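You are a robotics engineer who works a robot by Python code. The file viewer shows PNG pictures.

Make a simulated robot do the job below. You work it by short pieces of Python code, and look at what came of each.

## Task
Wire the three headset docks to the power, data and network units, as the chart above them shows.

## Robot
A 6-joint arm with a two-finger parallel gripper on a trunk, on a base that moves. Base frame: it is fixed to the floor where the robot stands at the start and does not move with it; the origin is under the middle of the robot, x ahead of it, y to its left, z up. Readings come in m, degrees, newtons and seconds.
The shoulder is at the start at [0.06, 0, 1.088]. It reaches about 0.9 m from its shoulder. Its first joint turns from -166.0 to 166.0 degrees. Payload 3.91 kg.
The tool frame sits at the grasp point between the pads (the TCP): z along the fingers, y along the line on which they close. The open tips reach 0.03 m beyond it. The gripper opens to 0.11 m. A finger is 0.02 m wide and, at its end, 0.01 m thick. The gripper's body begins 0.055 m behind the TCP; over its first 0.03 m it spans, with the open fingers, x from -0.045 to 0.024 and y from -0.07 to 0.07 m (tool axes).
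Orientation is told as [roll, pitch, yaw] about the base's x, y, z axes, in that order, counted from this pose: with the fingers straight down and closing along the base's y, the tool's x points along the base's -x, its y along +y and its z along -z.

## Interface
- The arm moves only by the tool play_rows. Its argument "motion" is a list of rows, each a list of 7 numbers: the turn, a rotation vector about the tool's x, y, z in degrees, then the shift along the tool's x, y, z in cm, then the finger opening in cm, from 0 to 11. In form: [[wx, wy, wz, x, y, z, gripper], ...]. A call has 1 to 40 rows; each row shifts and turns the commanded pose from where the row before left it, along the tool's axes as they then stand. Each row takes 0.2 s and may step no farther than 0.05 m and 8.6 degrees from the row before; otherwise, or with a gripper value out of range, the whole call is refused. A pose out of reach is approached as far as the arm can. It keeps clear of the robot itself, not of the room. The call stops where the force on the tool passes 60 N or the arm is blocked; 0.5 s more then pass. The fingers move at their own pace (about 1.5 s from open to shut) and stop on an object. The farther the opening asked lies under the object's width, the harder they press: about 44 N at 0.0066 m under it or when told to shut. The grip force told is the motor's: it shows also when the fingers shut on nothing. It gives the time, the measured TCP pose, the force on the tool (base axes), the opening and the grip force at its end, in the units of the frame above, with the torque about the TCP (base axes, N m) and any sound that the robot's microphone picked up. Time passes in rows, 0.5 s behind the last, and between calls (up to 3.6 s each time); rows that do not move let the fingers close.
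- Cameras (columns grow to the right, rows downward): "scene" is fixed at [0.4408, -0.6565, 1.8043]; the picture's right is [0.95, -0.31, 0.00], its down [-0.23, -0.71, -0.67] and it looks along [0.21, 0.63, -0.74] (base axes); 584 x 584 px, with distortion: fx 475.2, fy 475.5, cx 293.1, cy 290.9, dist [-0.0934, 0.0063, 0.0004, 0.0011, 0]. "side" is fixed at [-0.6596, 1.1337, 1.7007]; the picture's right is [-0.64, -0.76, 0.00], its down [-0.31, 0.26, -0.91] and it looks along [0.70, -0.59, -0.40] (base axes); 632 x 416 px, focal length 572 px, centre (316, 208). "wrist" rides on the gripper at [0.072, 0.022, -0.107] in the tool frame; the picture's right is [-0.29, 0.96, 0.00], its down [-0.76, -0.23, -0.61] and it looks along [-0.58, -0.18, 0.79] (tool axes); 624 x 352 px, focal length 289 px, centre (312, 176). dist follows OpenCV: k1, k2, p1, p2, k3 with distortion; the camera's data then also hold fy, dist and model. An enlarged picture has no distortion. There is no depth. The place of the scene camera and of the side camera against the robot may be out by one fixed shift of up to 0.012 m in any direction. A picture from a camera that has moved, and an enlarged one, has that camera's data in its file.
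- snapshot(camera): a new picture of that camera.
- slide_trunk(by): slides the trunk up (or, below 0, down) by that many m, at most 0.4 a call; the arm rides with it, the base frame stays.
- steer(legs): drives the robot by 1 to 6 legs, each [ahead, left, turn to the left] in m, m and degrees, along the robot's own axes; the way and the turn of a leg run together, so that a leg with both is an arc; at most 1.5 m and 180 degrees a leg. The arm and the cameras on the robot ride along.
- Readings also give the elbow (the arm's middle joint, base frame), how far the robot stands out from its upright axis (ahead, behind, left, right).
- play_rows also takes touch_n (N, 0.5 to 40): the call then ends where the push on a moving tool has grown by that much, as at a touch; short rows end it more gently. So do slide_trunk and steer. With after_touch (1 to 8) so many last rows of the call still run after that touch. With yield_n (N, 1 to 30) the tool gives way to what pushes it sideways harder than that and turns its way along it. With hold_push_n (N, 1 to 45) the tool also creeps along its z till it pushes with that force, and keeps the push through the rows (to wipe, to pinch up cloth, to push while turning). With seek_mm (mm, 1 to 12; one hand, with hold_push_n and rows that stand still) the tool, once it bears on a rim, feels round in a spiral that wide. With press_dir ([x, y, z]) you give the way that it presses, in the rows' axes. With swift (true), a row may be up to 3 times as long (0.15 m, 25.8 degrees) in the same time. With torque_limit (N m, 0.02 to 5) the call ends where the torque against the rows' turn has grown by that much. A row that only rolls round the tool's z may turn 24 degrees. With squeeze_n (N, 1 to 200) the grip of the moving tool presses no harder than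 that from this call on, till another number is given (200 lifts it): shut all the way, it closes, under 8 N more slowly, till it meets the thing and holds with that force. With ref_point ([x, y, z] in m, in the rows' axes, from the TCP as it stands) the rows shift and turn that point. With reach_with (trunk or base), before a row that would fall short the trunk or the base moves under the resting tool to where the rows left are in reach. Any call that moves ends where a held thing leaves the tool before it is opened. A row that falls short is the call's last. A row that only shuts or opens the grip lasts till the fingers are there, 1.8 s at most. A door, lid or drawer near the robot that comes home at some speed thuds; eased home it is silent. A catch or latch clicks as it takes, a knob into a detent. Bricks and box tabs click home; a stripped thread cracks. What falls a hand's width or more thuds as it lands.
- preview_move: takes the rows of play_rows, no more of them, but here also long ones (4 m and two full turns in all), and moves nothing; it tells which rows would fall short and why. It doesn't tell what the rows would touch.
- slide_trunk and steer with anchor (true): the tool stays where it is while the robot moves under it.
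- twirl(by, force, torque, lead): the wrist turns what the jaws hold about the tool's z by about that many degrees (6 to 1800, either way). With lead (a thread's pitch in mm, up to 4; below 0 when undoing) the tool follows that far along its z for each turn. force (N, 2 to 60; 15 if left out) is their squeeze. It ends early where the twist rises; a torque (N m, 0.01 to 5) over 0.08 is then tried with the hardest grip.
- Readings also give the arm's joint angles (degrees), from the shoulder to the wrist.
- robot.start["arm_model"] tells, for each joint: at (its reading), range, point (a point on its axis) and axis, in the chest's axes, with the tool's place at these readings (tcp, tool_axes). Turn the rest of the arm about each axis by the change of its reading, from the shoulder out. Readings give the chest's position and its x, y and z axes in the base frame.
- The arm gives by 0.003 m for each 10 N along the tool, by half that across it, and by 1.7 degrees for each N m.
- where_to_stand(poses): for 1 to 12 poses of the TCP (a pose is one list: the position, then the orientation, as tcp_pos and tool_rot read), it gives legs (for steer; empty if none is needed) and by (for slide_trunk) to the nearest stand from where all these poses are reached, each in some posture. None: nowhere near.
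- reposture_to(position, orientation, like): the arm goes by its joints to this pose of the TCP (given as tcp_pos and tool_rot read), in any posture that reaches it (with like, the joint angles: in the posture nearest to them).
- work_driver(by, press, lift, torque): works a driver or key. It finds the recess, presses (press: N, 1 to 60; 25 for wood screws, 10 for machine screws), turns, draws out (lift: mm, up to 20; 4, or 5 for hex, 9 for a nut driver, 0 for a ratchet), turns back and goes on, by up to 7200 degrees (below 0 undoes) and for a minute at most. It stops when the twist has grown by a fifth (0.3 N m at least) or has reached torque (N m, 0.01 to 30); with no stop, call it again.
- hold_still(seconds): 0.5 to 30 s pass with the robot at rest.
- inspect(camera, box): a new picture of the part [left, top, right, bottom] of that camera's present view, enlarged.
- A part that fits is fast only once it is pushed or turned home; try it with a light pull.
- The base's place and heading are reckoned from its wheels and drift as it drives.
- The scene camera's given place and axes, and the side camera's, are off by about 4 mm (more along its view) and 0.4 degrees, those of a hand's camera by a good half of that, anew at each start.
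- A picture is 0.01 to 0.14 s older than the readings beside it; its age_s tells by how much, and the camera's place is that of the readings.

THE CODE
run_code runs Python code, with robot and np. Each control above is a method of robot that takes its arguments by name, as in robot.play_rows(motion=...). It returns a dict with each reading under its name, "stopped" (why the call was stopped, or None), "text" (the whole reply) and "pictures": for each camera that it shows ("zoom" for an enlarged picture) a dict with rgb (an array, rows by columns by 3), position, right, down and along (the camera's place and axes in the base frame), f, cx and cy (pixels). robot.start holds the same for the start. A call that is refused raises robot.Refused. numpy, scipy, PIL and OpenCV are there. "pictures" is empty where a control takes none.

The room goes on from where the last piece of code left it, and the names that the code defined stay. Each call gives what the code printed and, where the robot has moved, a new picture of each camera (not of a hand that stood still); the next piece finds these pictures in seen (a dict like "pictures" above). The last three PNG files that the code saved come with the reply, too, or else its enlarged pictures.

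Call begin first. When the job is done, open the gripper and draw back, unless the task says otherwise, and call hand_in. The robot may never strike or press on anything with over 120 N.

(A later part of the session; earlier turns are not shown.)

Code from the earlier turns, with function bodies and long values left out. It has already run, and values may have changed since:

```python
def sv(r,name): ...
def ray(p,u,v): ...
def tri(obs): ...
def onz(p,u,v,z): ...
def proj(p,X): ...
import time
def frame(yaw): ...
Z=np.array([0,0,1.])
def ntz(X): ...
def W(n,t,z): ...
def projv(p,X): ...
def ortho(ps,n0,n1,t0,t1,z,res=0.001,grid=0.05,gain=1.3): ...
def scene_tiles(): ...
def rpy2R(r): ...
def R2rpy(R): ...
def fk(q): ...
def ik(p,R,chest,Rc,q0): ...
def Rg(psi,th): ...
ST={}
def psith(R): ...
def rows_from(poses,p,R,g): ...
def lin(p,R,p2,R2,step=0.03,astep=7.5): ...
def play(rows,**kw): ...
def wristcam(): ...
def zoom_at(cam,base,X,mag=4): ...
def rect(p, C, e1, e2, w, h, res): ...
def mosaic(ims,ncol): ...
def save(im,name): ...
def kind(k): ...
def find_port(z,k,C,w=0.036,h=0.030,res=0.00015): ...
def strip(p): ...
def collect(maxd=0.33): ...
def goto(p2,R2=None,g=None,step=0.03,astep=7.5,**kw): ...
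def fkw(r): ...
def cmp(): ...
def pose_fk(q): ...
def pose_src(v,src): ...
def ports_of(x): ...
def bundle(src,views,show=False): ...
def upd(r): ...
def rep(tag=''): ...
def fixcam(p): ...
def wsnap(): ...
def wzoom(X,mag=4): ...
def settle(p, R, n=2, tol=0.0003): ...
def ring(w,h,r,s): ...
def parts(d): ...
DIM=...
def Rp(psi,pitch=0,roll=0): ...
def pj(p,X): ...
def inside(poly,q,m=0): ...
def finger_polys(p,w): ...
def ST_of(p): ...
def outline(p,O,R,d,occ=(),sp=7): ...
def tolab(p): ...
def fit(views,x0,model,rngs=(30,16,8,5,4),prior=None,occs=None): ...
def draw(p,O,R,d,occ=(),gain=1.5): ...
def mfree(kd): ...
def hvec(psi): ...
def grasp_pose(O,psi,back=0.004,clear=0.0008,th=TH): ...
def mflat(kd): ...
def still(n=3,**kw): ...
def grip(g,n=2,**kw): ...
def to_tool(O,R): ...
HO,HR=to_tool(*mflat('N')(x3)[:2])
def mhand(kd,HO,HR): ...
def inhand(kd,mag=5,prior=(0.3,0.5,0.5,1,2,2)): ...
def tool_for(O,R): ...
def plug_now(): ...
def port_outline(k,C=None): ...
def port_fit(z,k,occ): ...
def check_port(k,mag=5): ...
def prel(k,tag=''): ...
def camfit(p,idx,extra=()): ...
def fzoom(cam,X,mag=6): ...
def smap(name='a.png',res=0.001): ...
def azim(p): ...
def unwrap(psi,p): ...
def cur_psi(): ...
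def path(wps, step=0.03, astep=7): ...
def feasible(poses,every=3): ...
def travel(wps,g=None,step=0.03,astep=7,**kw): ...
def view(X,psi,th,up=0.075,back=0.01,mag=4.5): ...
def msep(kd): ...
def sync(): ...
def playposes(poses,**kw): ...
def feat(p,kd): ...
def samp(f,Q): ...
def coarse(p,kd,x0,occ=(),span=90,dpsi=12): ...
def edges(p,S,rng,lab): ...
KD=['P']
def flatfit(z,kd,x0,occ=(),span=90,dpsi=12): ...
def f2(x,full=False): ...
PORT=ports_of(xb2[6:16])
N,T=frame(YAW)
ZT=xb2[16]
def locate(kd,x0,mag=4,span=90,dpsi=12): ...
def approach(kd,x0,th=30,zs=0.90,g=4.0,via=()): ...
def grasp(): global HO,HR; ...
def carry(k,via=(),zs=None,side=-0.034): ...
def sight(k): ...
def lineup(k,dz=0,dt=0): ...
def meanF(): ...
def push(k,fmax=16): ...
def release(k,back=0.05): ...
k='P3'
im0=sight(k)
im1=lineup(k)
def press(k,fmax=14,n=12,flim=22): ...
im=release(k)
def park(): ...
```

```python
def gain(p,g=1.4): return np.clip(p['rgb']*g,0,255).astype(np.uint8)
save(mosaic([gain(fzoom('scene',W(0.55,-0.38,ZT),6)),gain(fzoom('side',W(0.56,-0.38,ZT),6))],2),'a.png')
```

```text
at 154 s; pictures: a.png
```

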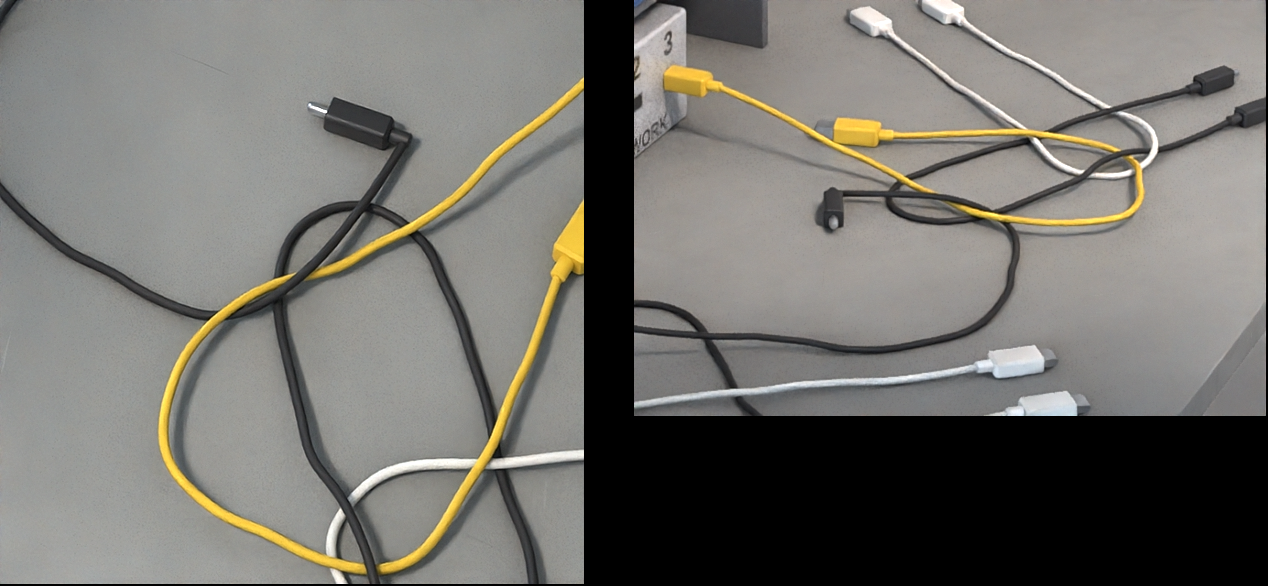

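```python
def from_map(rear,front,kd):
    # pixels in the map: rear end of the body, front end of the body
    a=np.array([920-rear[1],400-rear[0]],float);b=np.array([920-front[1],400-front[0]],float);d=b-a;psi=np.degrees(np.arctan2(d[1],d[0]))
    c=(a+b)/2+13.7*d/np.linalg.norm(d);return np.r_[c,psi]
x0=from_map((969,472),(997,486),'P');print(x0)
im=approach('P',x0,zs=0.95);ims=grasp();save(mosaic([im]+ims,2),'a.png')
```

```text
[ 434.8732 -595.2537 -116.5651]
hover t 162.0 tcp [ 0.4489 -0.5706  0.8255] ptr [-116.4   29.7    0.2] F [-0.1  0.7  0.3] w 0.0398 0.0 q [46, 47, 0, 79, -38, 49, 95] stop None
      ['mean force: [0.1, -0.37, 0.25]']
  plug [ 434.6 -594.3 -117.8] res 0.38 66
  plug [ 434.  -594.4 -117.7] res 0.45 74
down t 166.0 tcp [ 0.4478 -0.57    0.7937] ptr [-117.5   30.1    0.1] F [-0.2 -0.6 -0.1] w 0.0257 0.1 q [46, 51, 0, 80, -41, 47, 100] stop None
      ['mean force: [-0.24, -0.15, 0.03]']
  plug [ 433.9 -595.5 -117.4] res 0.45 72
closed t 167.5 tcp [ 0.447  -0.5691  0.7931] ptr [-117.6   30.    -0.1] F [ 0.1  0.1 -0.6] w 0.0109 44.2 q [46, 51, 0, 80, -40, 47, 99] stop None
      ['mean force: [0.15, -0.02, 0.07]']
  in hand [-12.4   0.3  37.3]
in-hand shift (along,left,up,yaw,pitch,roll) [-1.6 -0.2 -0.3 -0.1 -0.5 -0.2] res 0.18 33
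at 169 s; pictures: scene, wrist, side, a.png
```

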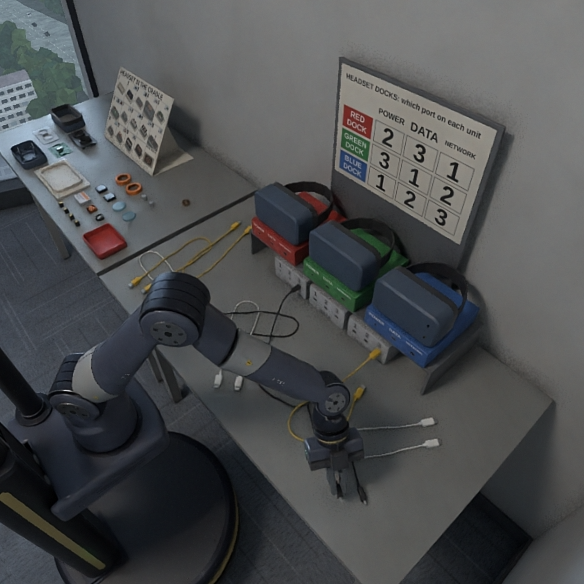

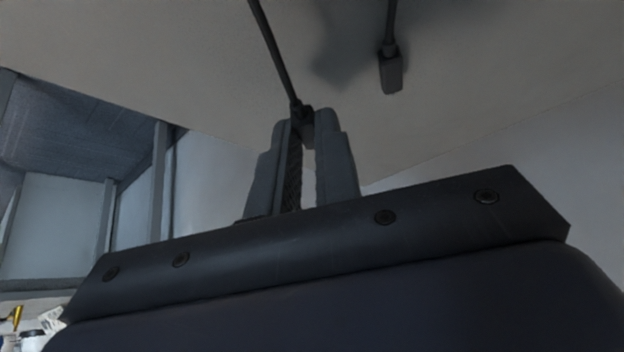

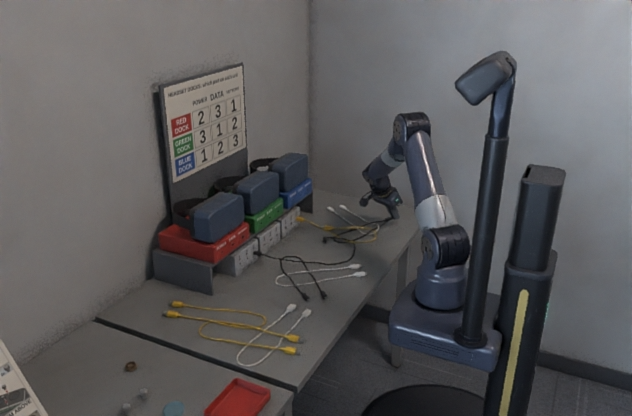

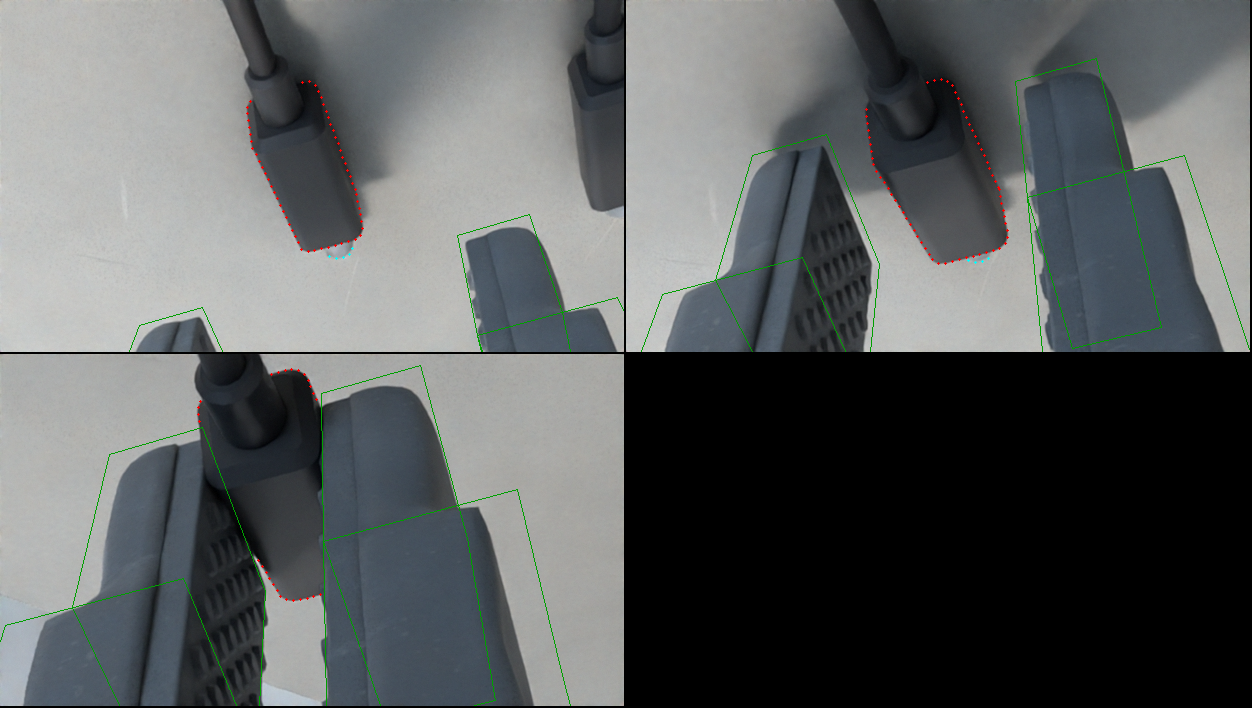

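```python
def adopt():
    global HO
    HO=HO+HR@(np.array(ST['xh'][:3])/1000)
adopt()
t0=time.time()
travel([(W(0.44,-0.60,0.90),-115,20),(W(0.44,-0.60,1.05),-90,15)],step=0.012,astep=4,touch_n=4);rep();print(time.time()-t0)
save(mosaic([gain(fzoom('scene',W(0.52,-0.48,0.8),3)),gain(fzoom('side',W(0.52,-0.48,0.85),3))],2),'a.png')
```

```text
t 178.8 tcp [ 0.4401 -0.5999  1.0505] ptr [-90.1  15.3  -0. ] F [ 0.6  0.3 -0.7] w 0.0109 44.0 q [56, 34, 0, 55, -9, 78, 36] stop None
20.40885281562805
at 179 s; pictures: scene, wrist, side, a.png
```

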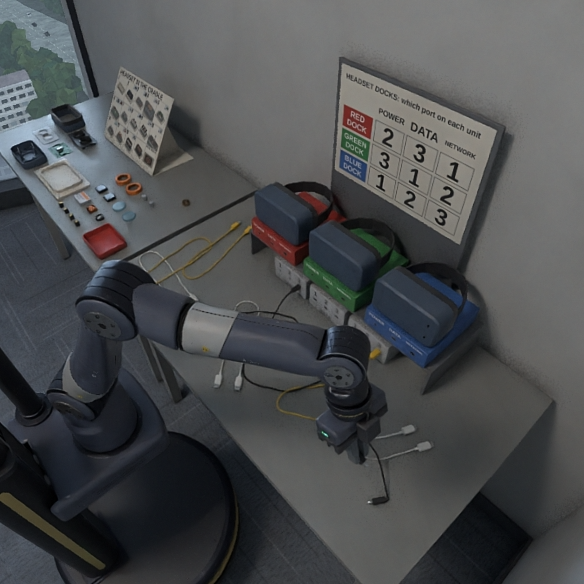

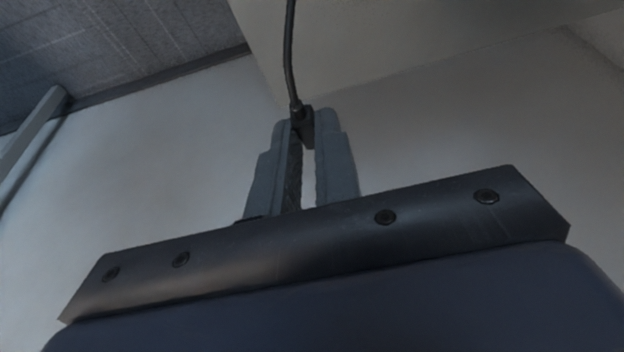

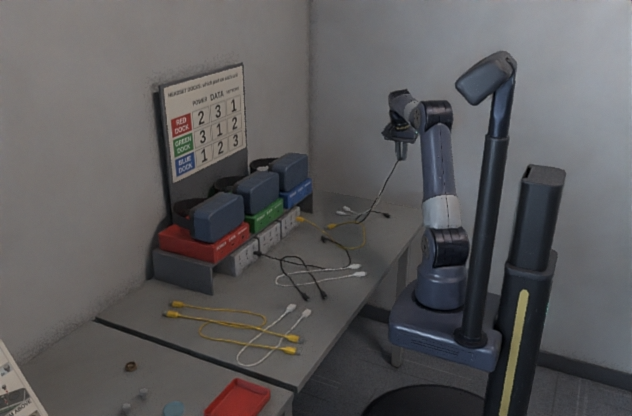

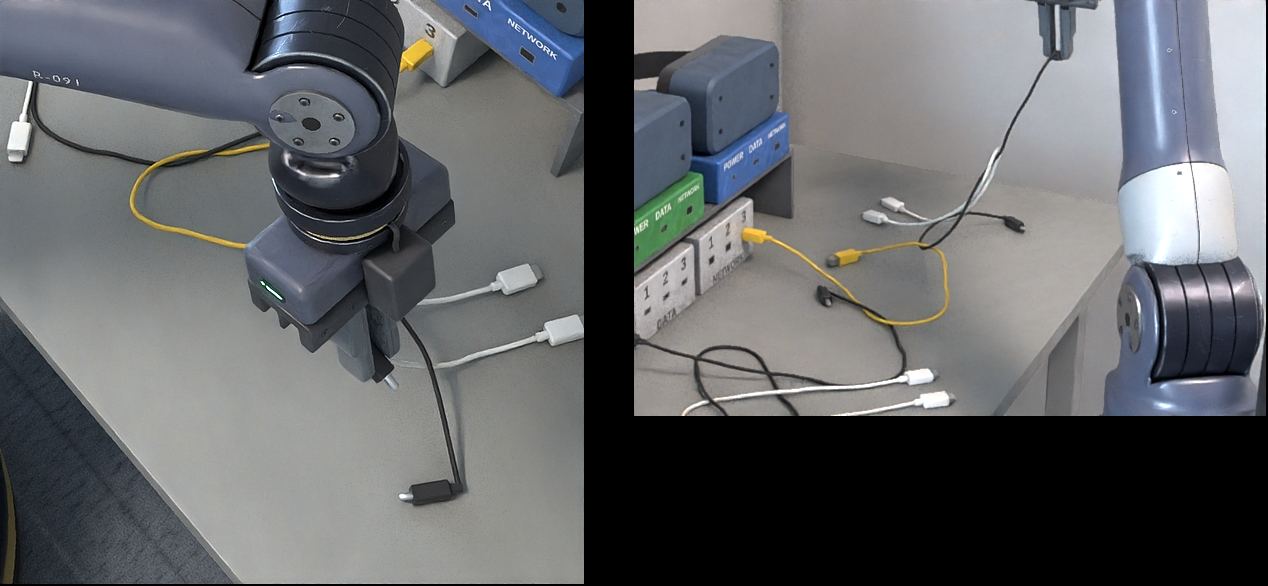

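```python
save(gain(fzoom('side',W(0.53,-0.53,0.83),7)),'a.png')
```

```text
at 179 s; pictures: a.png
```

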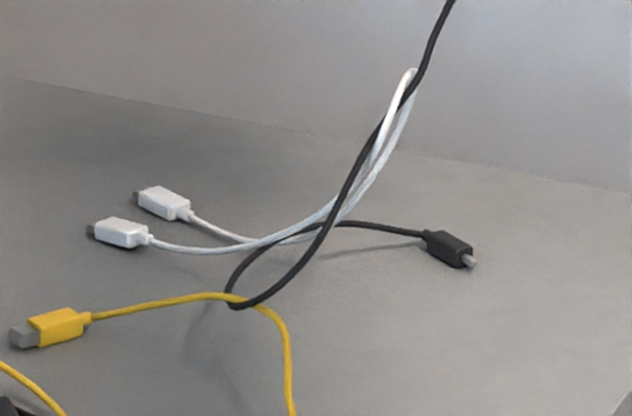

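```python
travel([(W(0.47,-0.53,1.17),-70,15)],step=0.012,astep=4,touch_n=4);rep()
save(gain(fzoom('side',W(0.53,-0.50,0.92),3.2)),'a.png')
```

```text
t 185.0 tcp [ 0.4693 -0.5307  1.1708] ptr [-69.7  15.3  -0. ] F [-0.6 -0.2 -0.1] w 0.0109 44.1 q [50, 28, 0, 45, -5, 93, 19] stop None
at 185 s; pictures: scene, wrist, side, a.png
```

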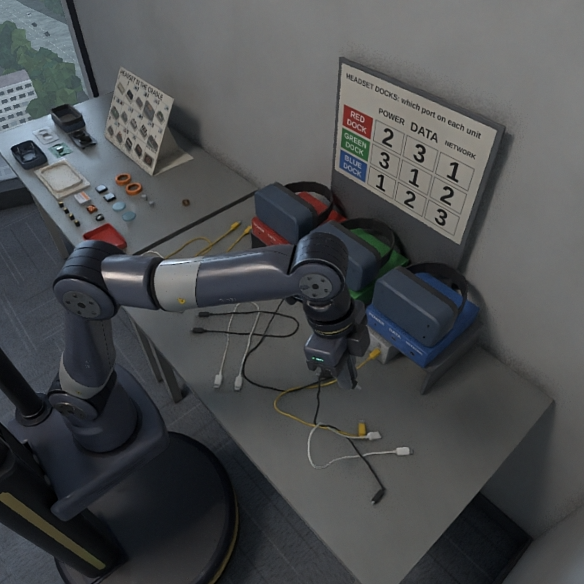

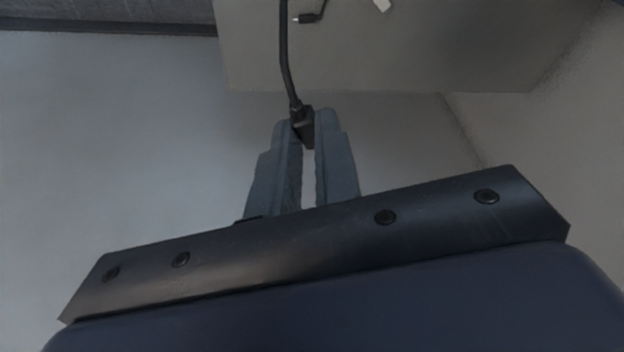

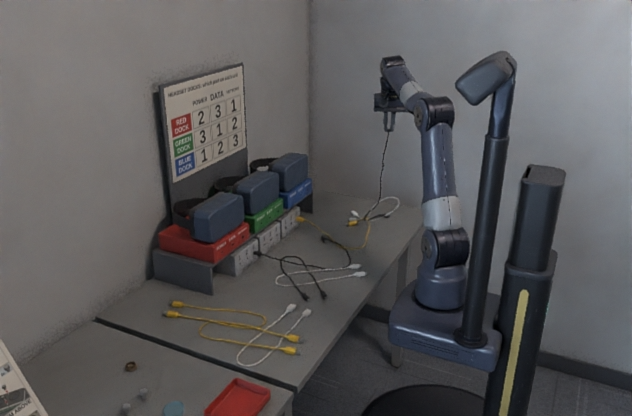

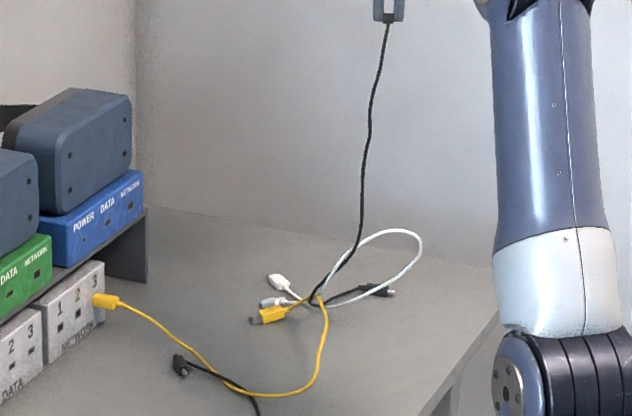

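```python
travel([(W(0.50,-0.46,1.27),-50,25)],step=0.012,astep=4,touch_n=4);rep()
save(gain(fzoom('side',W(0.53,-0.48,0.92),3.2)),'a.png')
```

```text
t 191.0 tcp [ 0.5    -0.4602  1.2711] ptr [-49.9  24.9   0. ] F [ 0.6 -0.9 -1. ] w 0.0109 43.9 q [43, 21, 0, 38, -3, 96, 6] stop None
at 191 s; pictures: scene, wrist, side, a.png
```

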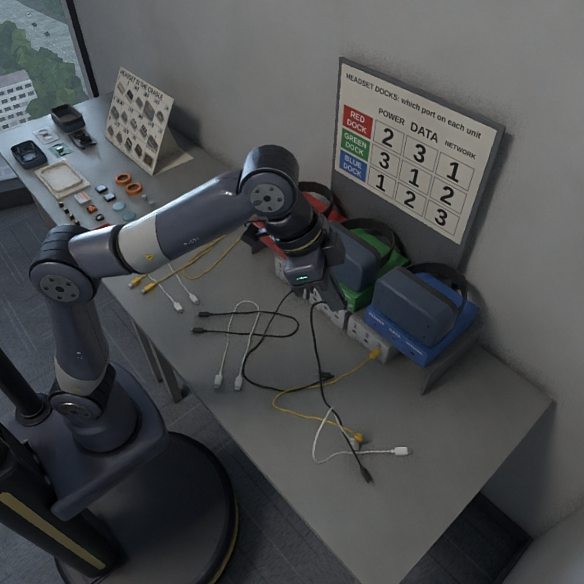

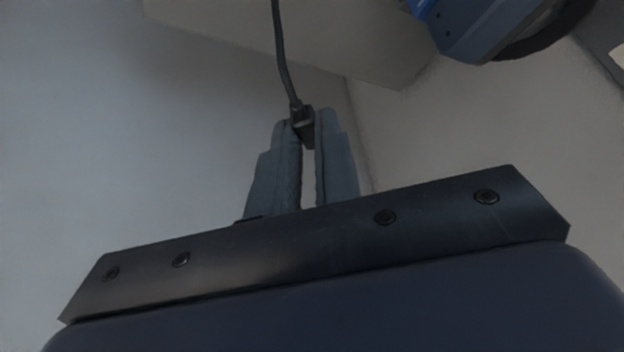

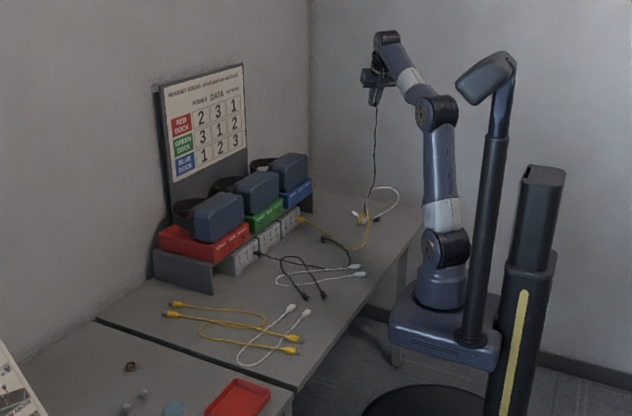

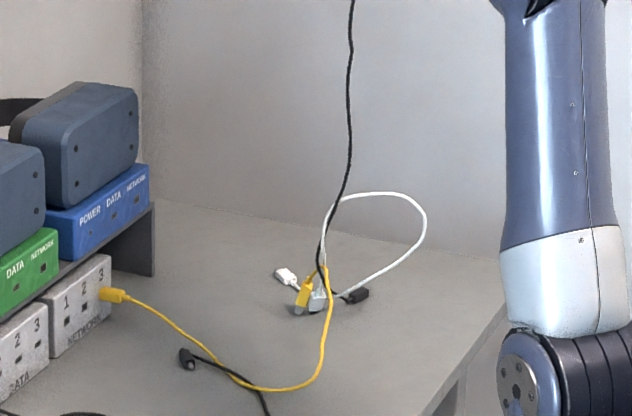

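```python
a=mosaic([gain(fzoom('side',W(0.53,-0.53,0.80),9)),gain(fzoom('scene',W(0.53,-0.53,0.80),6))],2)
travel([(W(0.51,-0.44,1.33),-45,32)],step=0.01,astep=4,touch_n=4);rep()
b=mosaic([gain(fzoom('side',W(0.53,-0.53,0.82),7)),gain(fzoom('scene',W(0.53,-0.53,0.82),5))],2)
save(a,'a.png');save(b,'b.png')
```

```text
t 194.7 tcp [ 0.5109 -0.44    1.3302] ptr [-44.7  31.8  -0.3] F [-0.4 -0.1 -0.8] w 0.0109 44.0 q [40, 21, 0, 29, -3, 99, 3] stop None
at 195 s; pictures: scene, wrist, side, a.png, b.png
```

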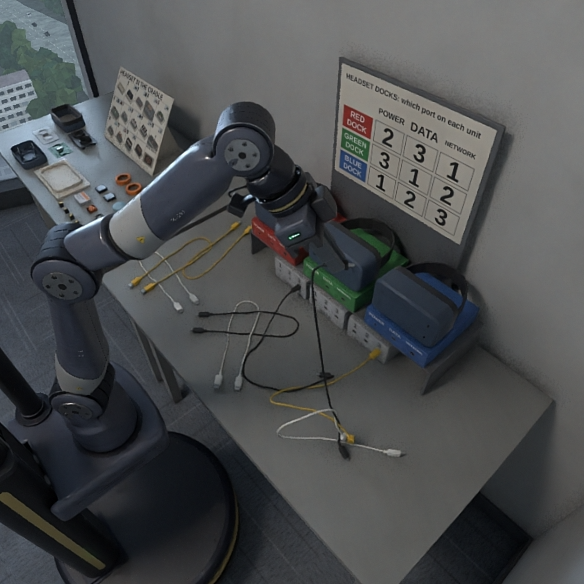

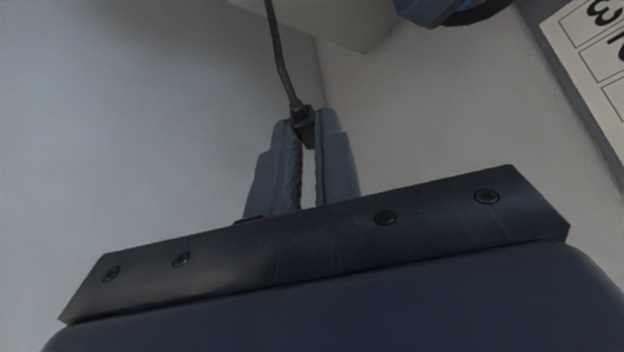

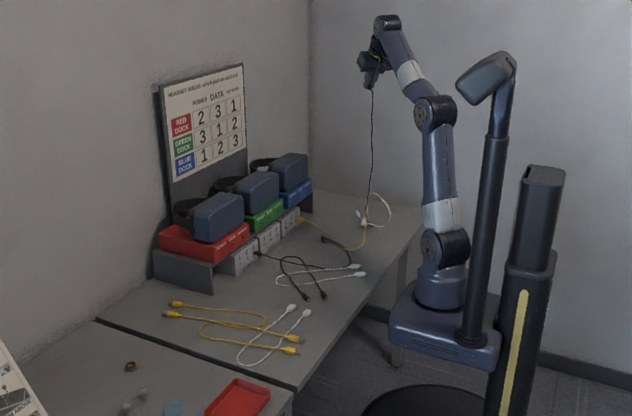

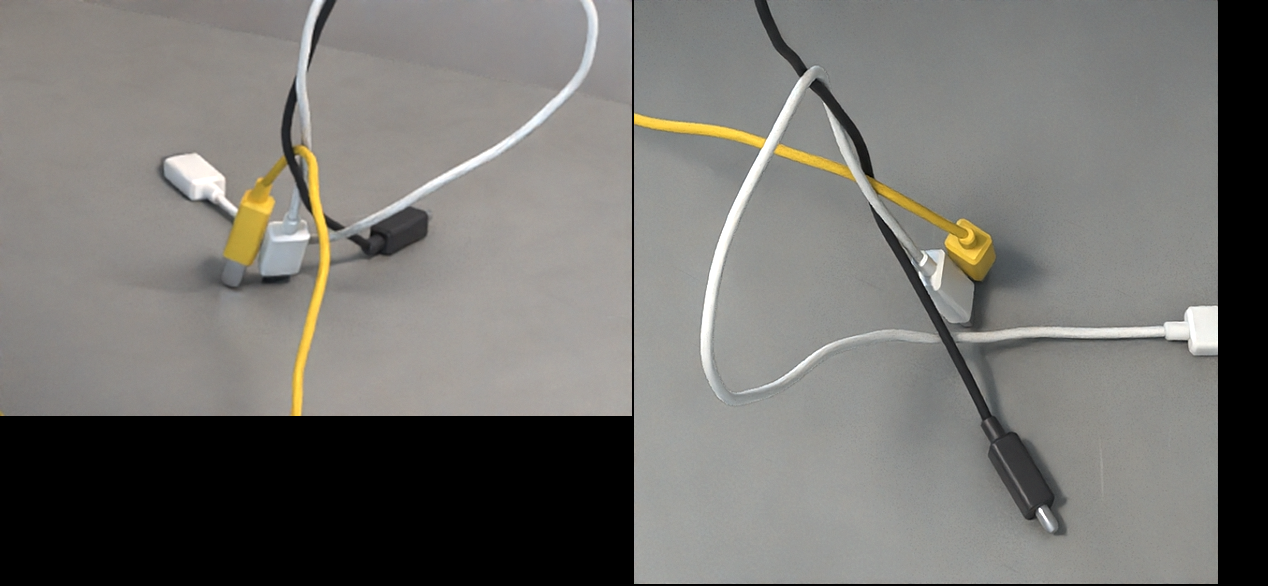

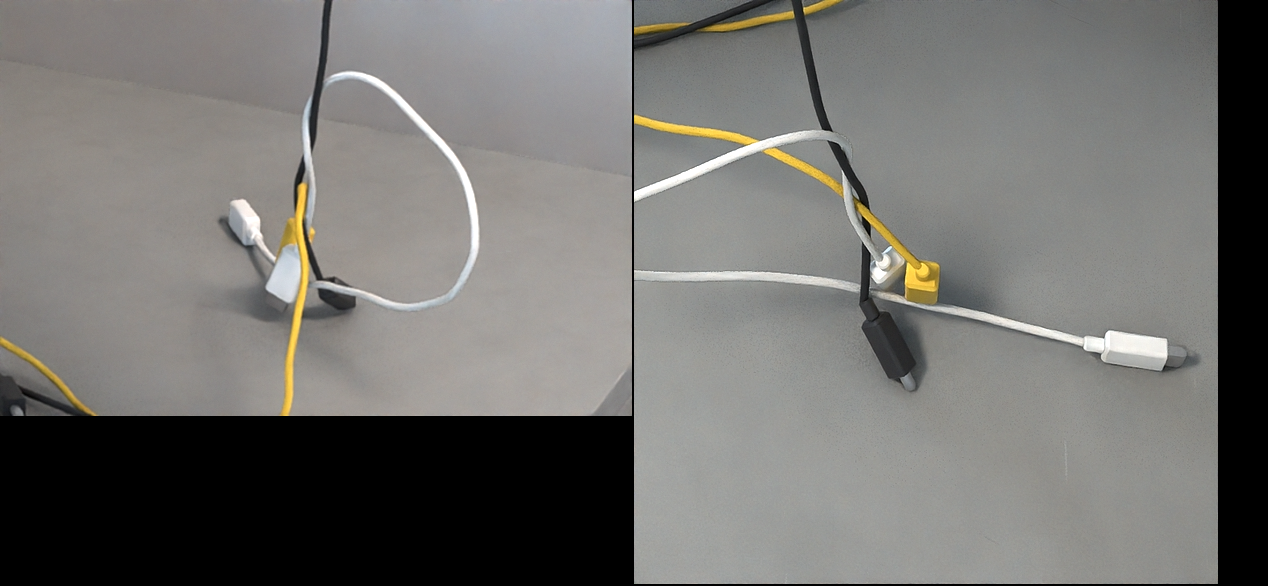

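```python
travel([(W(0.50,-0.43,1.38),-45,42)],step=0.01,astep=4,touch_n=4);rep()
a=mosaic([gain(fzoom('side',W(0.52,-0.50,0.85),6)),gain(fzoom('scene',W(0.52,-0.50,0.85),4.5))],2)
c=ST['cp'].copy();R=ST['cR'].copy()
playposes([(c-0.025*Z*(i%2==0),R) for i in range(12)]+[(c,R)]*4);rep()
b=mosaic([gain(fzoom('side',W(0.52,-0.50,0.85),6)),gain(fzoom('scene',W(0.52,-0.50,0.85),4.5))],2)
save(a,'a.png');save(b,'b.png')
```

```text
t 198.5 tcp [ 0.5001 -0.4301  1.3806] ptr [-44.9  41.7   0.1] F [ 0.9 -0.3 -0.9] w 0.0109 44.5 q [40, 17, 0, 28, -4, 94, 4] stop None
 t 202.0 tcp [ 0.5004 -0.4299  1.3798] ptr [-44.8  41.7   0.1] F [ 0.4  0.4 -0.8] w 0.0109 44.5 q [40, 17, 0, 28, -3, 94, 4] stop None
      ['mean force: [-0.34, 0.17, -0.65]']
at 202 s; pictures: scene, wrist, side, a.png, b.png
```

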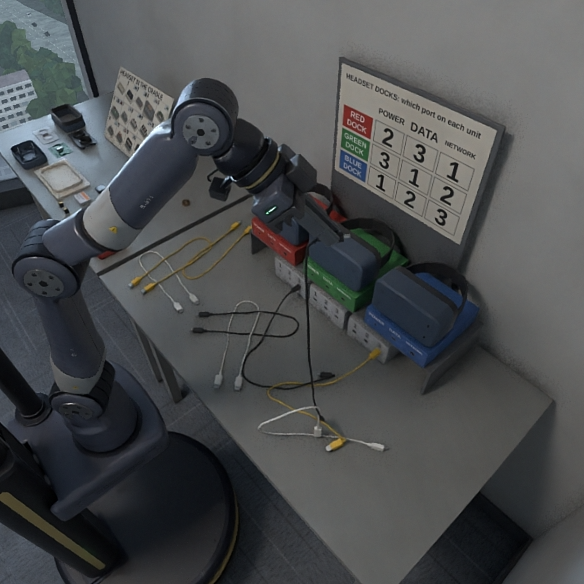

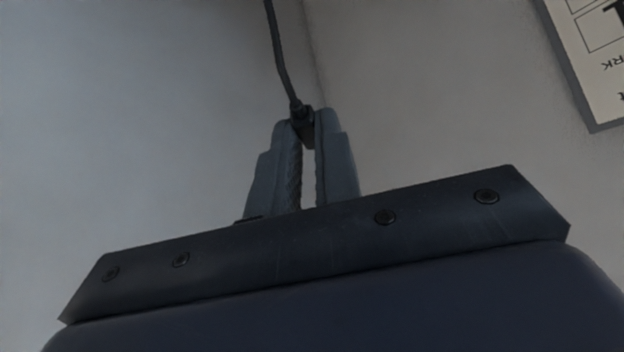

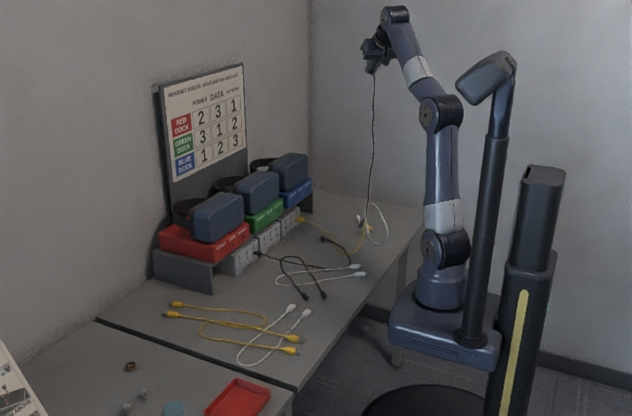

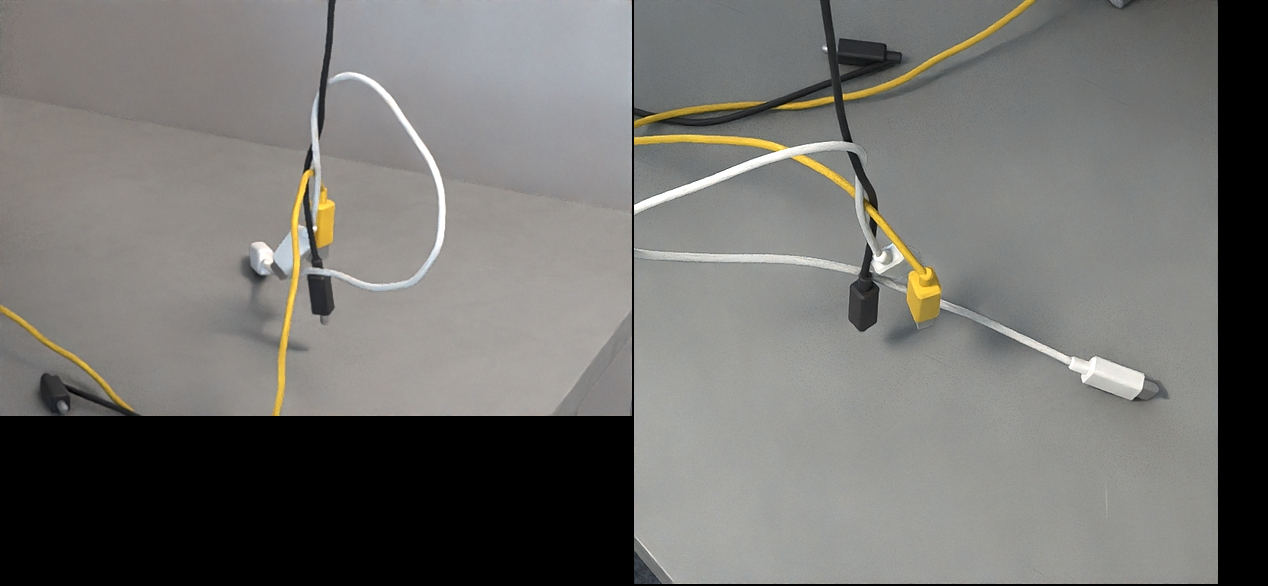

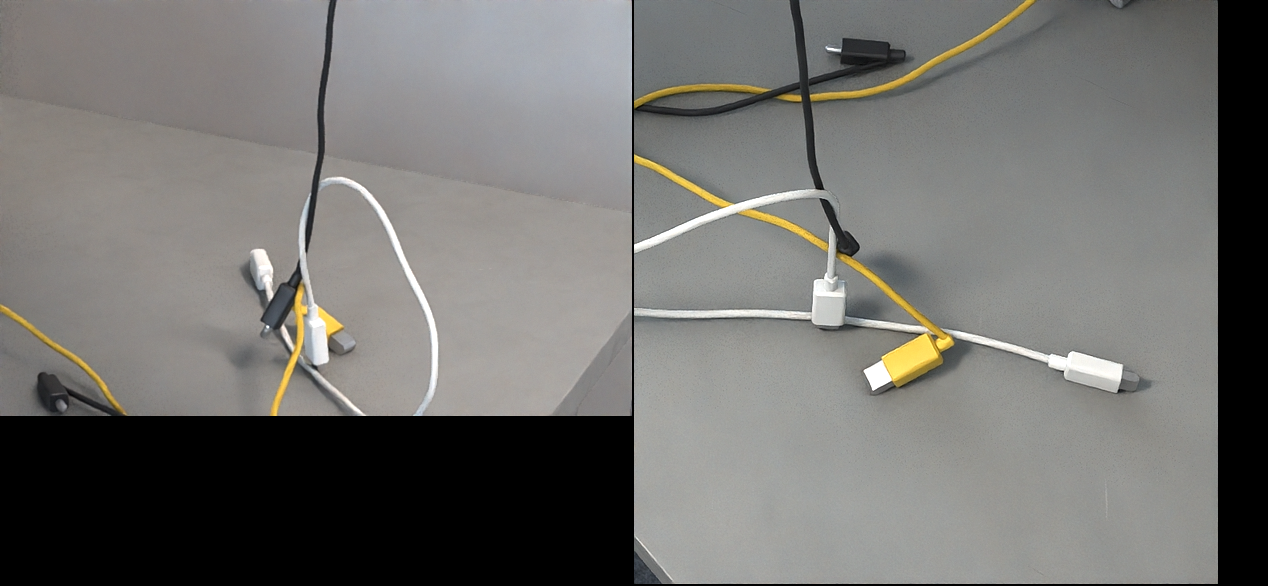

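```python
travel([(W(0.50,-0.41,1.41),-45,48)],step=0.01,astep=4,touch_n=4);rep()
c=ST['cp'].copy();R=ST['cR'].copy()
playposes([(c-0.02*Z*(i%2==0),R) for i in range(8)]+[(c,R)]*6);rep()
b=mosaic([gain(fzoom('side',W(0.50,-0.48,0.82),5)),gain(fzoom('scene',W(0.50,-0.48,0.82),4))],2)
save(b,'b.png')
```

```text
t 204.1 tcp [ 0.5005 -0.4098  1.41  ] ptr [-44.8  47.8  -0.1] F [-0.6 -0.1 -0.6] w 0.0109 43.9 q [37, 14, 0, 28, -6, 90, 6] stop None
 t 207.0 tcp [ 0.4999 -0.4093  1.4108] ptr [-44.8  47.8  -0.1] F [-0.9 -0.6  0. ] w 0.0109 44.6 q [37, 14, 0, 28, -6, 90, 6] stop None
      ['mean force: [-0.02, -0.18, -0.21]']
at 207 s; pictures: scene, wrist, side, b.png
```

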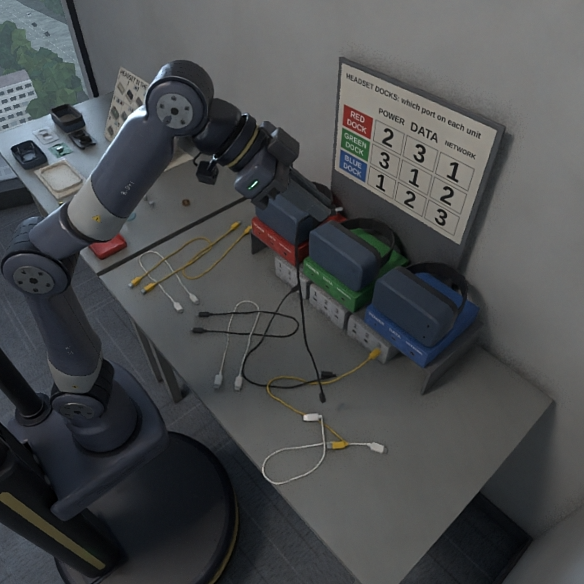

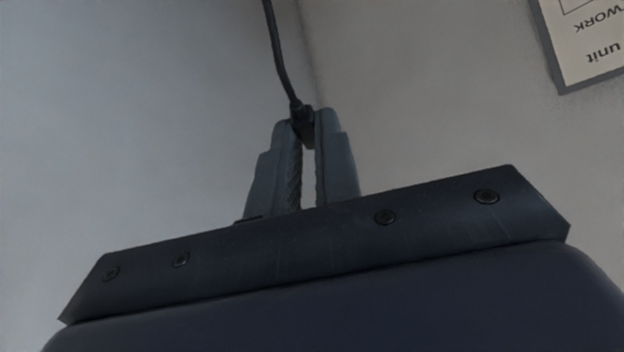

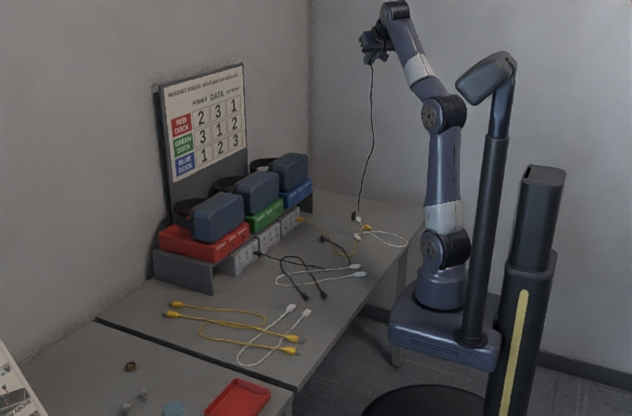

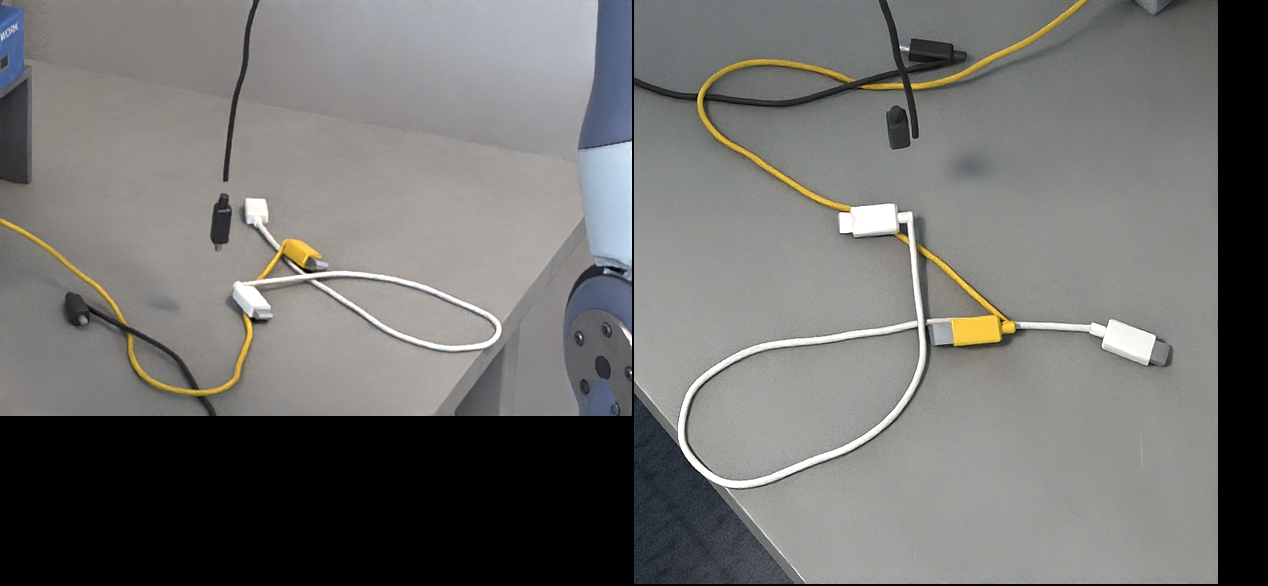

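```python
travel([(W(0.42,-0.31,1.41),-35,45)],step=0.008,astep=3);still(12)
travel([(W(0.42,-0.31,1.35),-30,42),(W(0.50,-0.23,1.26),-15,35),(W(0.58,-0.15,1.09),0,25),(W(0.645,-0.10,0.92),0,20)],step=0.012,astep=3);rep()
def carry(k,via=(),zs=None,side=-0.034,**kw):
    th=ST['th'];p,R=tool_for(PORT[k]-0.045*N+side*T+0.004*Z,Rp(0))
    top=p-0.035*N;top[2]=p[2]+0.04
    travel([*via,(top,0,22),(p,0,th)],step=0.012,astep=4,**kw)
    if ST['short']: rep();raise RuntimeError('carry stopped')
    goto(p,R);still();sync();rep('at port')
def push(k):
    kd=kind(k);Ln=DIM[kd]['Ln']
    goto(ST['cp']+(Ln/1000+0.002)*N,step=0.0012,touch_n=5);e=prel(k,'in')
    if e[0]<-Ln+0.3: print('  STUCK at the rim');return False
    return press(k,flim=19)
k='P2';carry(k);im0=sight(k);im1=lineup(k);ok=push(k)
ims=[im0,im1]
if ok: ims.append(release(k));park()
save(mosaic(ims,3),'b.png');smap();
```

```text
t 230.5 tcp [ 0.6436 -0.1009  0.9196] ptr [ 0.1 19.9 -0.2] F [ 0.4  0.6 -1.3] w 0.0109 43.6 q [-2, 28, 0, 90, -2, 43, 4] stop None
at port t 234.5 tcp [ 0.6892 -0.0944  0.83  ] ptr [ 0.2 30.   0.1] F [-0.   1.   0.4] w 0.0109 43.6 q [-3, 40, 0, 92, -5, 18, 8] stop None
      ['mean force: [-0.13, -0.62, -0.09]']
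  port P2 seen-model mm [ 0.    0.31 -0.34] area 34.1
in-hand shift (along,left,up,yaw,pitch,roll) [-0.  -0.6  0.2 -1.2  0.  -0. ] res 0.39 24
lined plug-port mm [-14.1   0.8  -0.6] F [-0.2 -0.   0.3] M [-0.02 -0.01 -0.01] w 0.0109 ['mean force: [-0.33, 0.15, -0.51]']
  RESYNC stopped in row 5: the force on the tool changed by as much a [-0.0071 -0.0006  0.0003] 0.2
in plug-port mm [-10.1   0.2  -0.2] F [-2.1  0.   0.5] M [ 0.01 -0.04 -0.02] w 0.0109 ['stopped in row 5: the force on the tool changed by as much as was asked; the commanded pos']
  STUCK at the rim
at 240 s; pictures: scene, wrist, side, b.png, a.png
```

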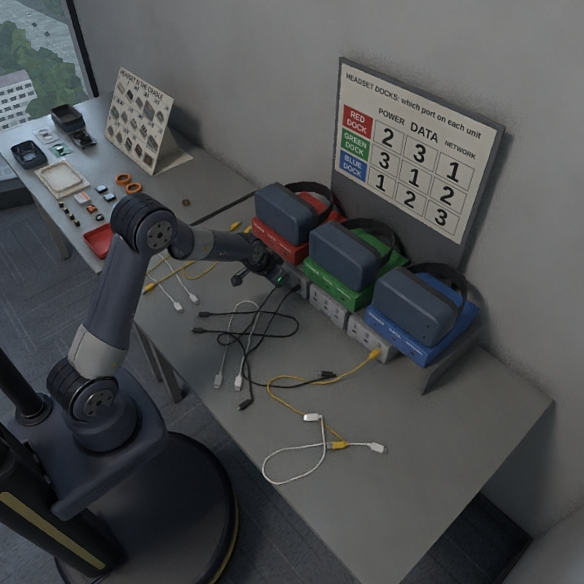

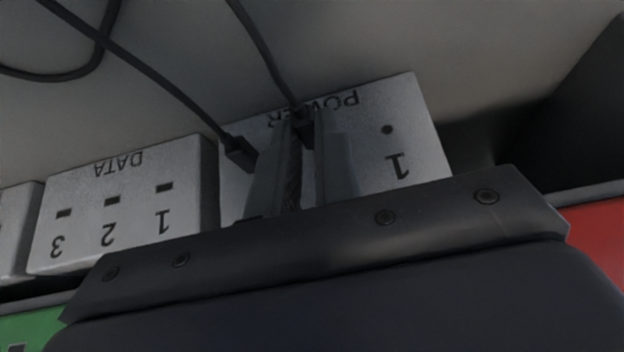

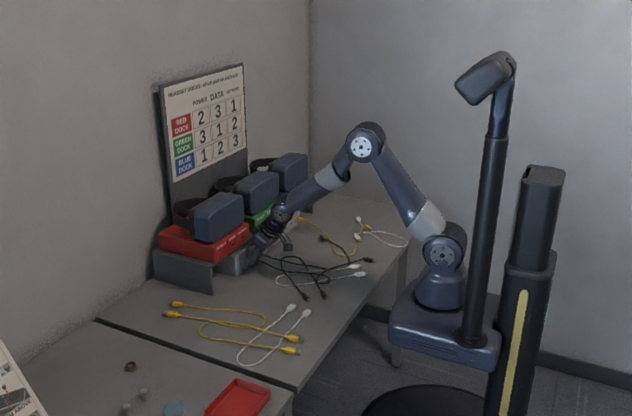

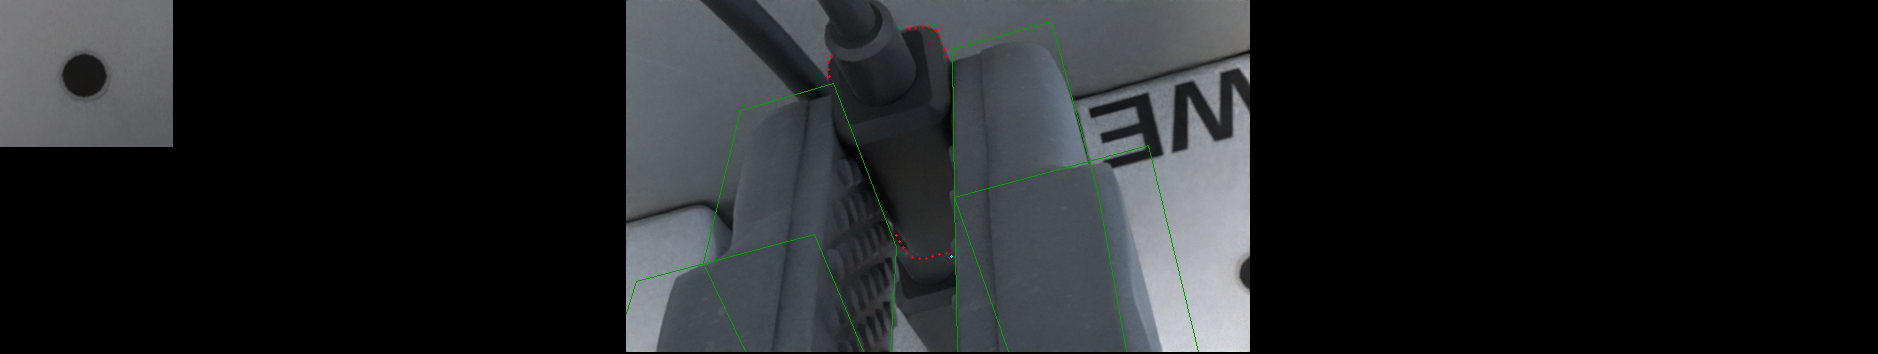

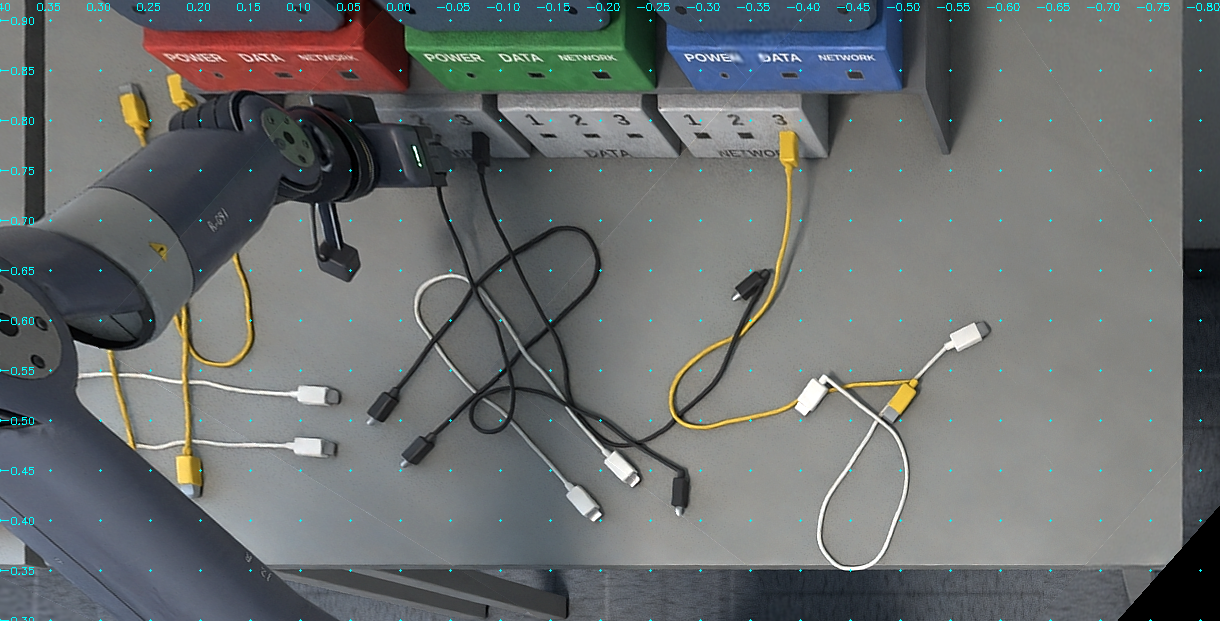

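```python
goto(ST['cp']-0.002*N,step=0.002);still(3);sync()
def offs(k,refs):
    ds=[]
    for kk in refs:
        z=wzoom(PORT[kk],6);f,im=find_port(z,kk,PORT[kk],0.026,0.022)
        if f: ds.append(ntz(f[1]-PORT[kk])*1000);print('  ref',kk,ds[-1].round(2))
    O,R=plug_now();e=ntz(O-PORT[k])*1000-np.mean(ds,0);print('  plug - port by sight',e.round(2),'ptr',np.round(psith(ST['R']),1));return e
e=offs(k,['P1'])
KD[0]='P';xh,z,im=inhand('P')
save(mosaic([im,gain(fzoom('side',PORT[k],14))],2),'a.png')
```

```text
ref P1 [0.   0.28 0.06]
  plug - port by sight [-11.77   1.05  -1.07] ptr [ 0.2 29.7 -0.4]
in-hand shift (along,left,up,yaw,pitch,roll) [-0.   0.1  0.2  0.3 -0.6  0.3] res 0.22 28
at 246 s; pictures: scene, wrist, side, a.png
```

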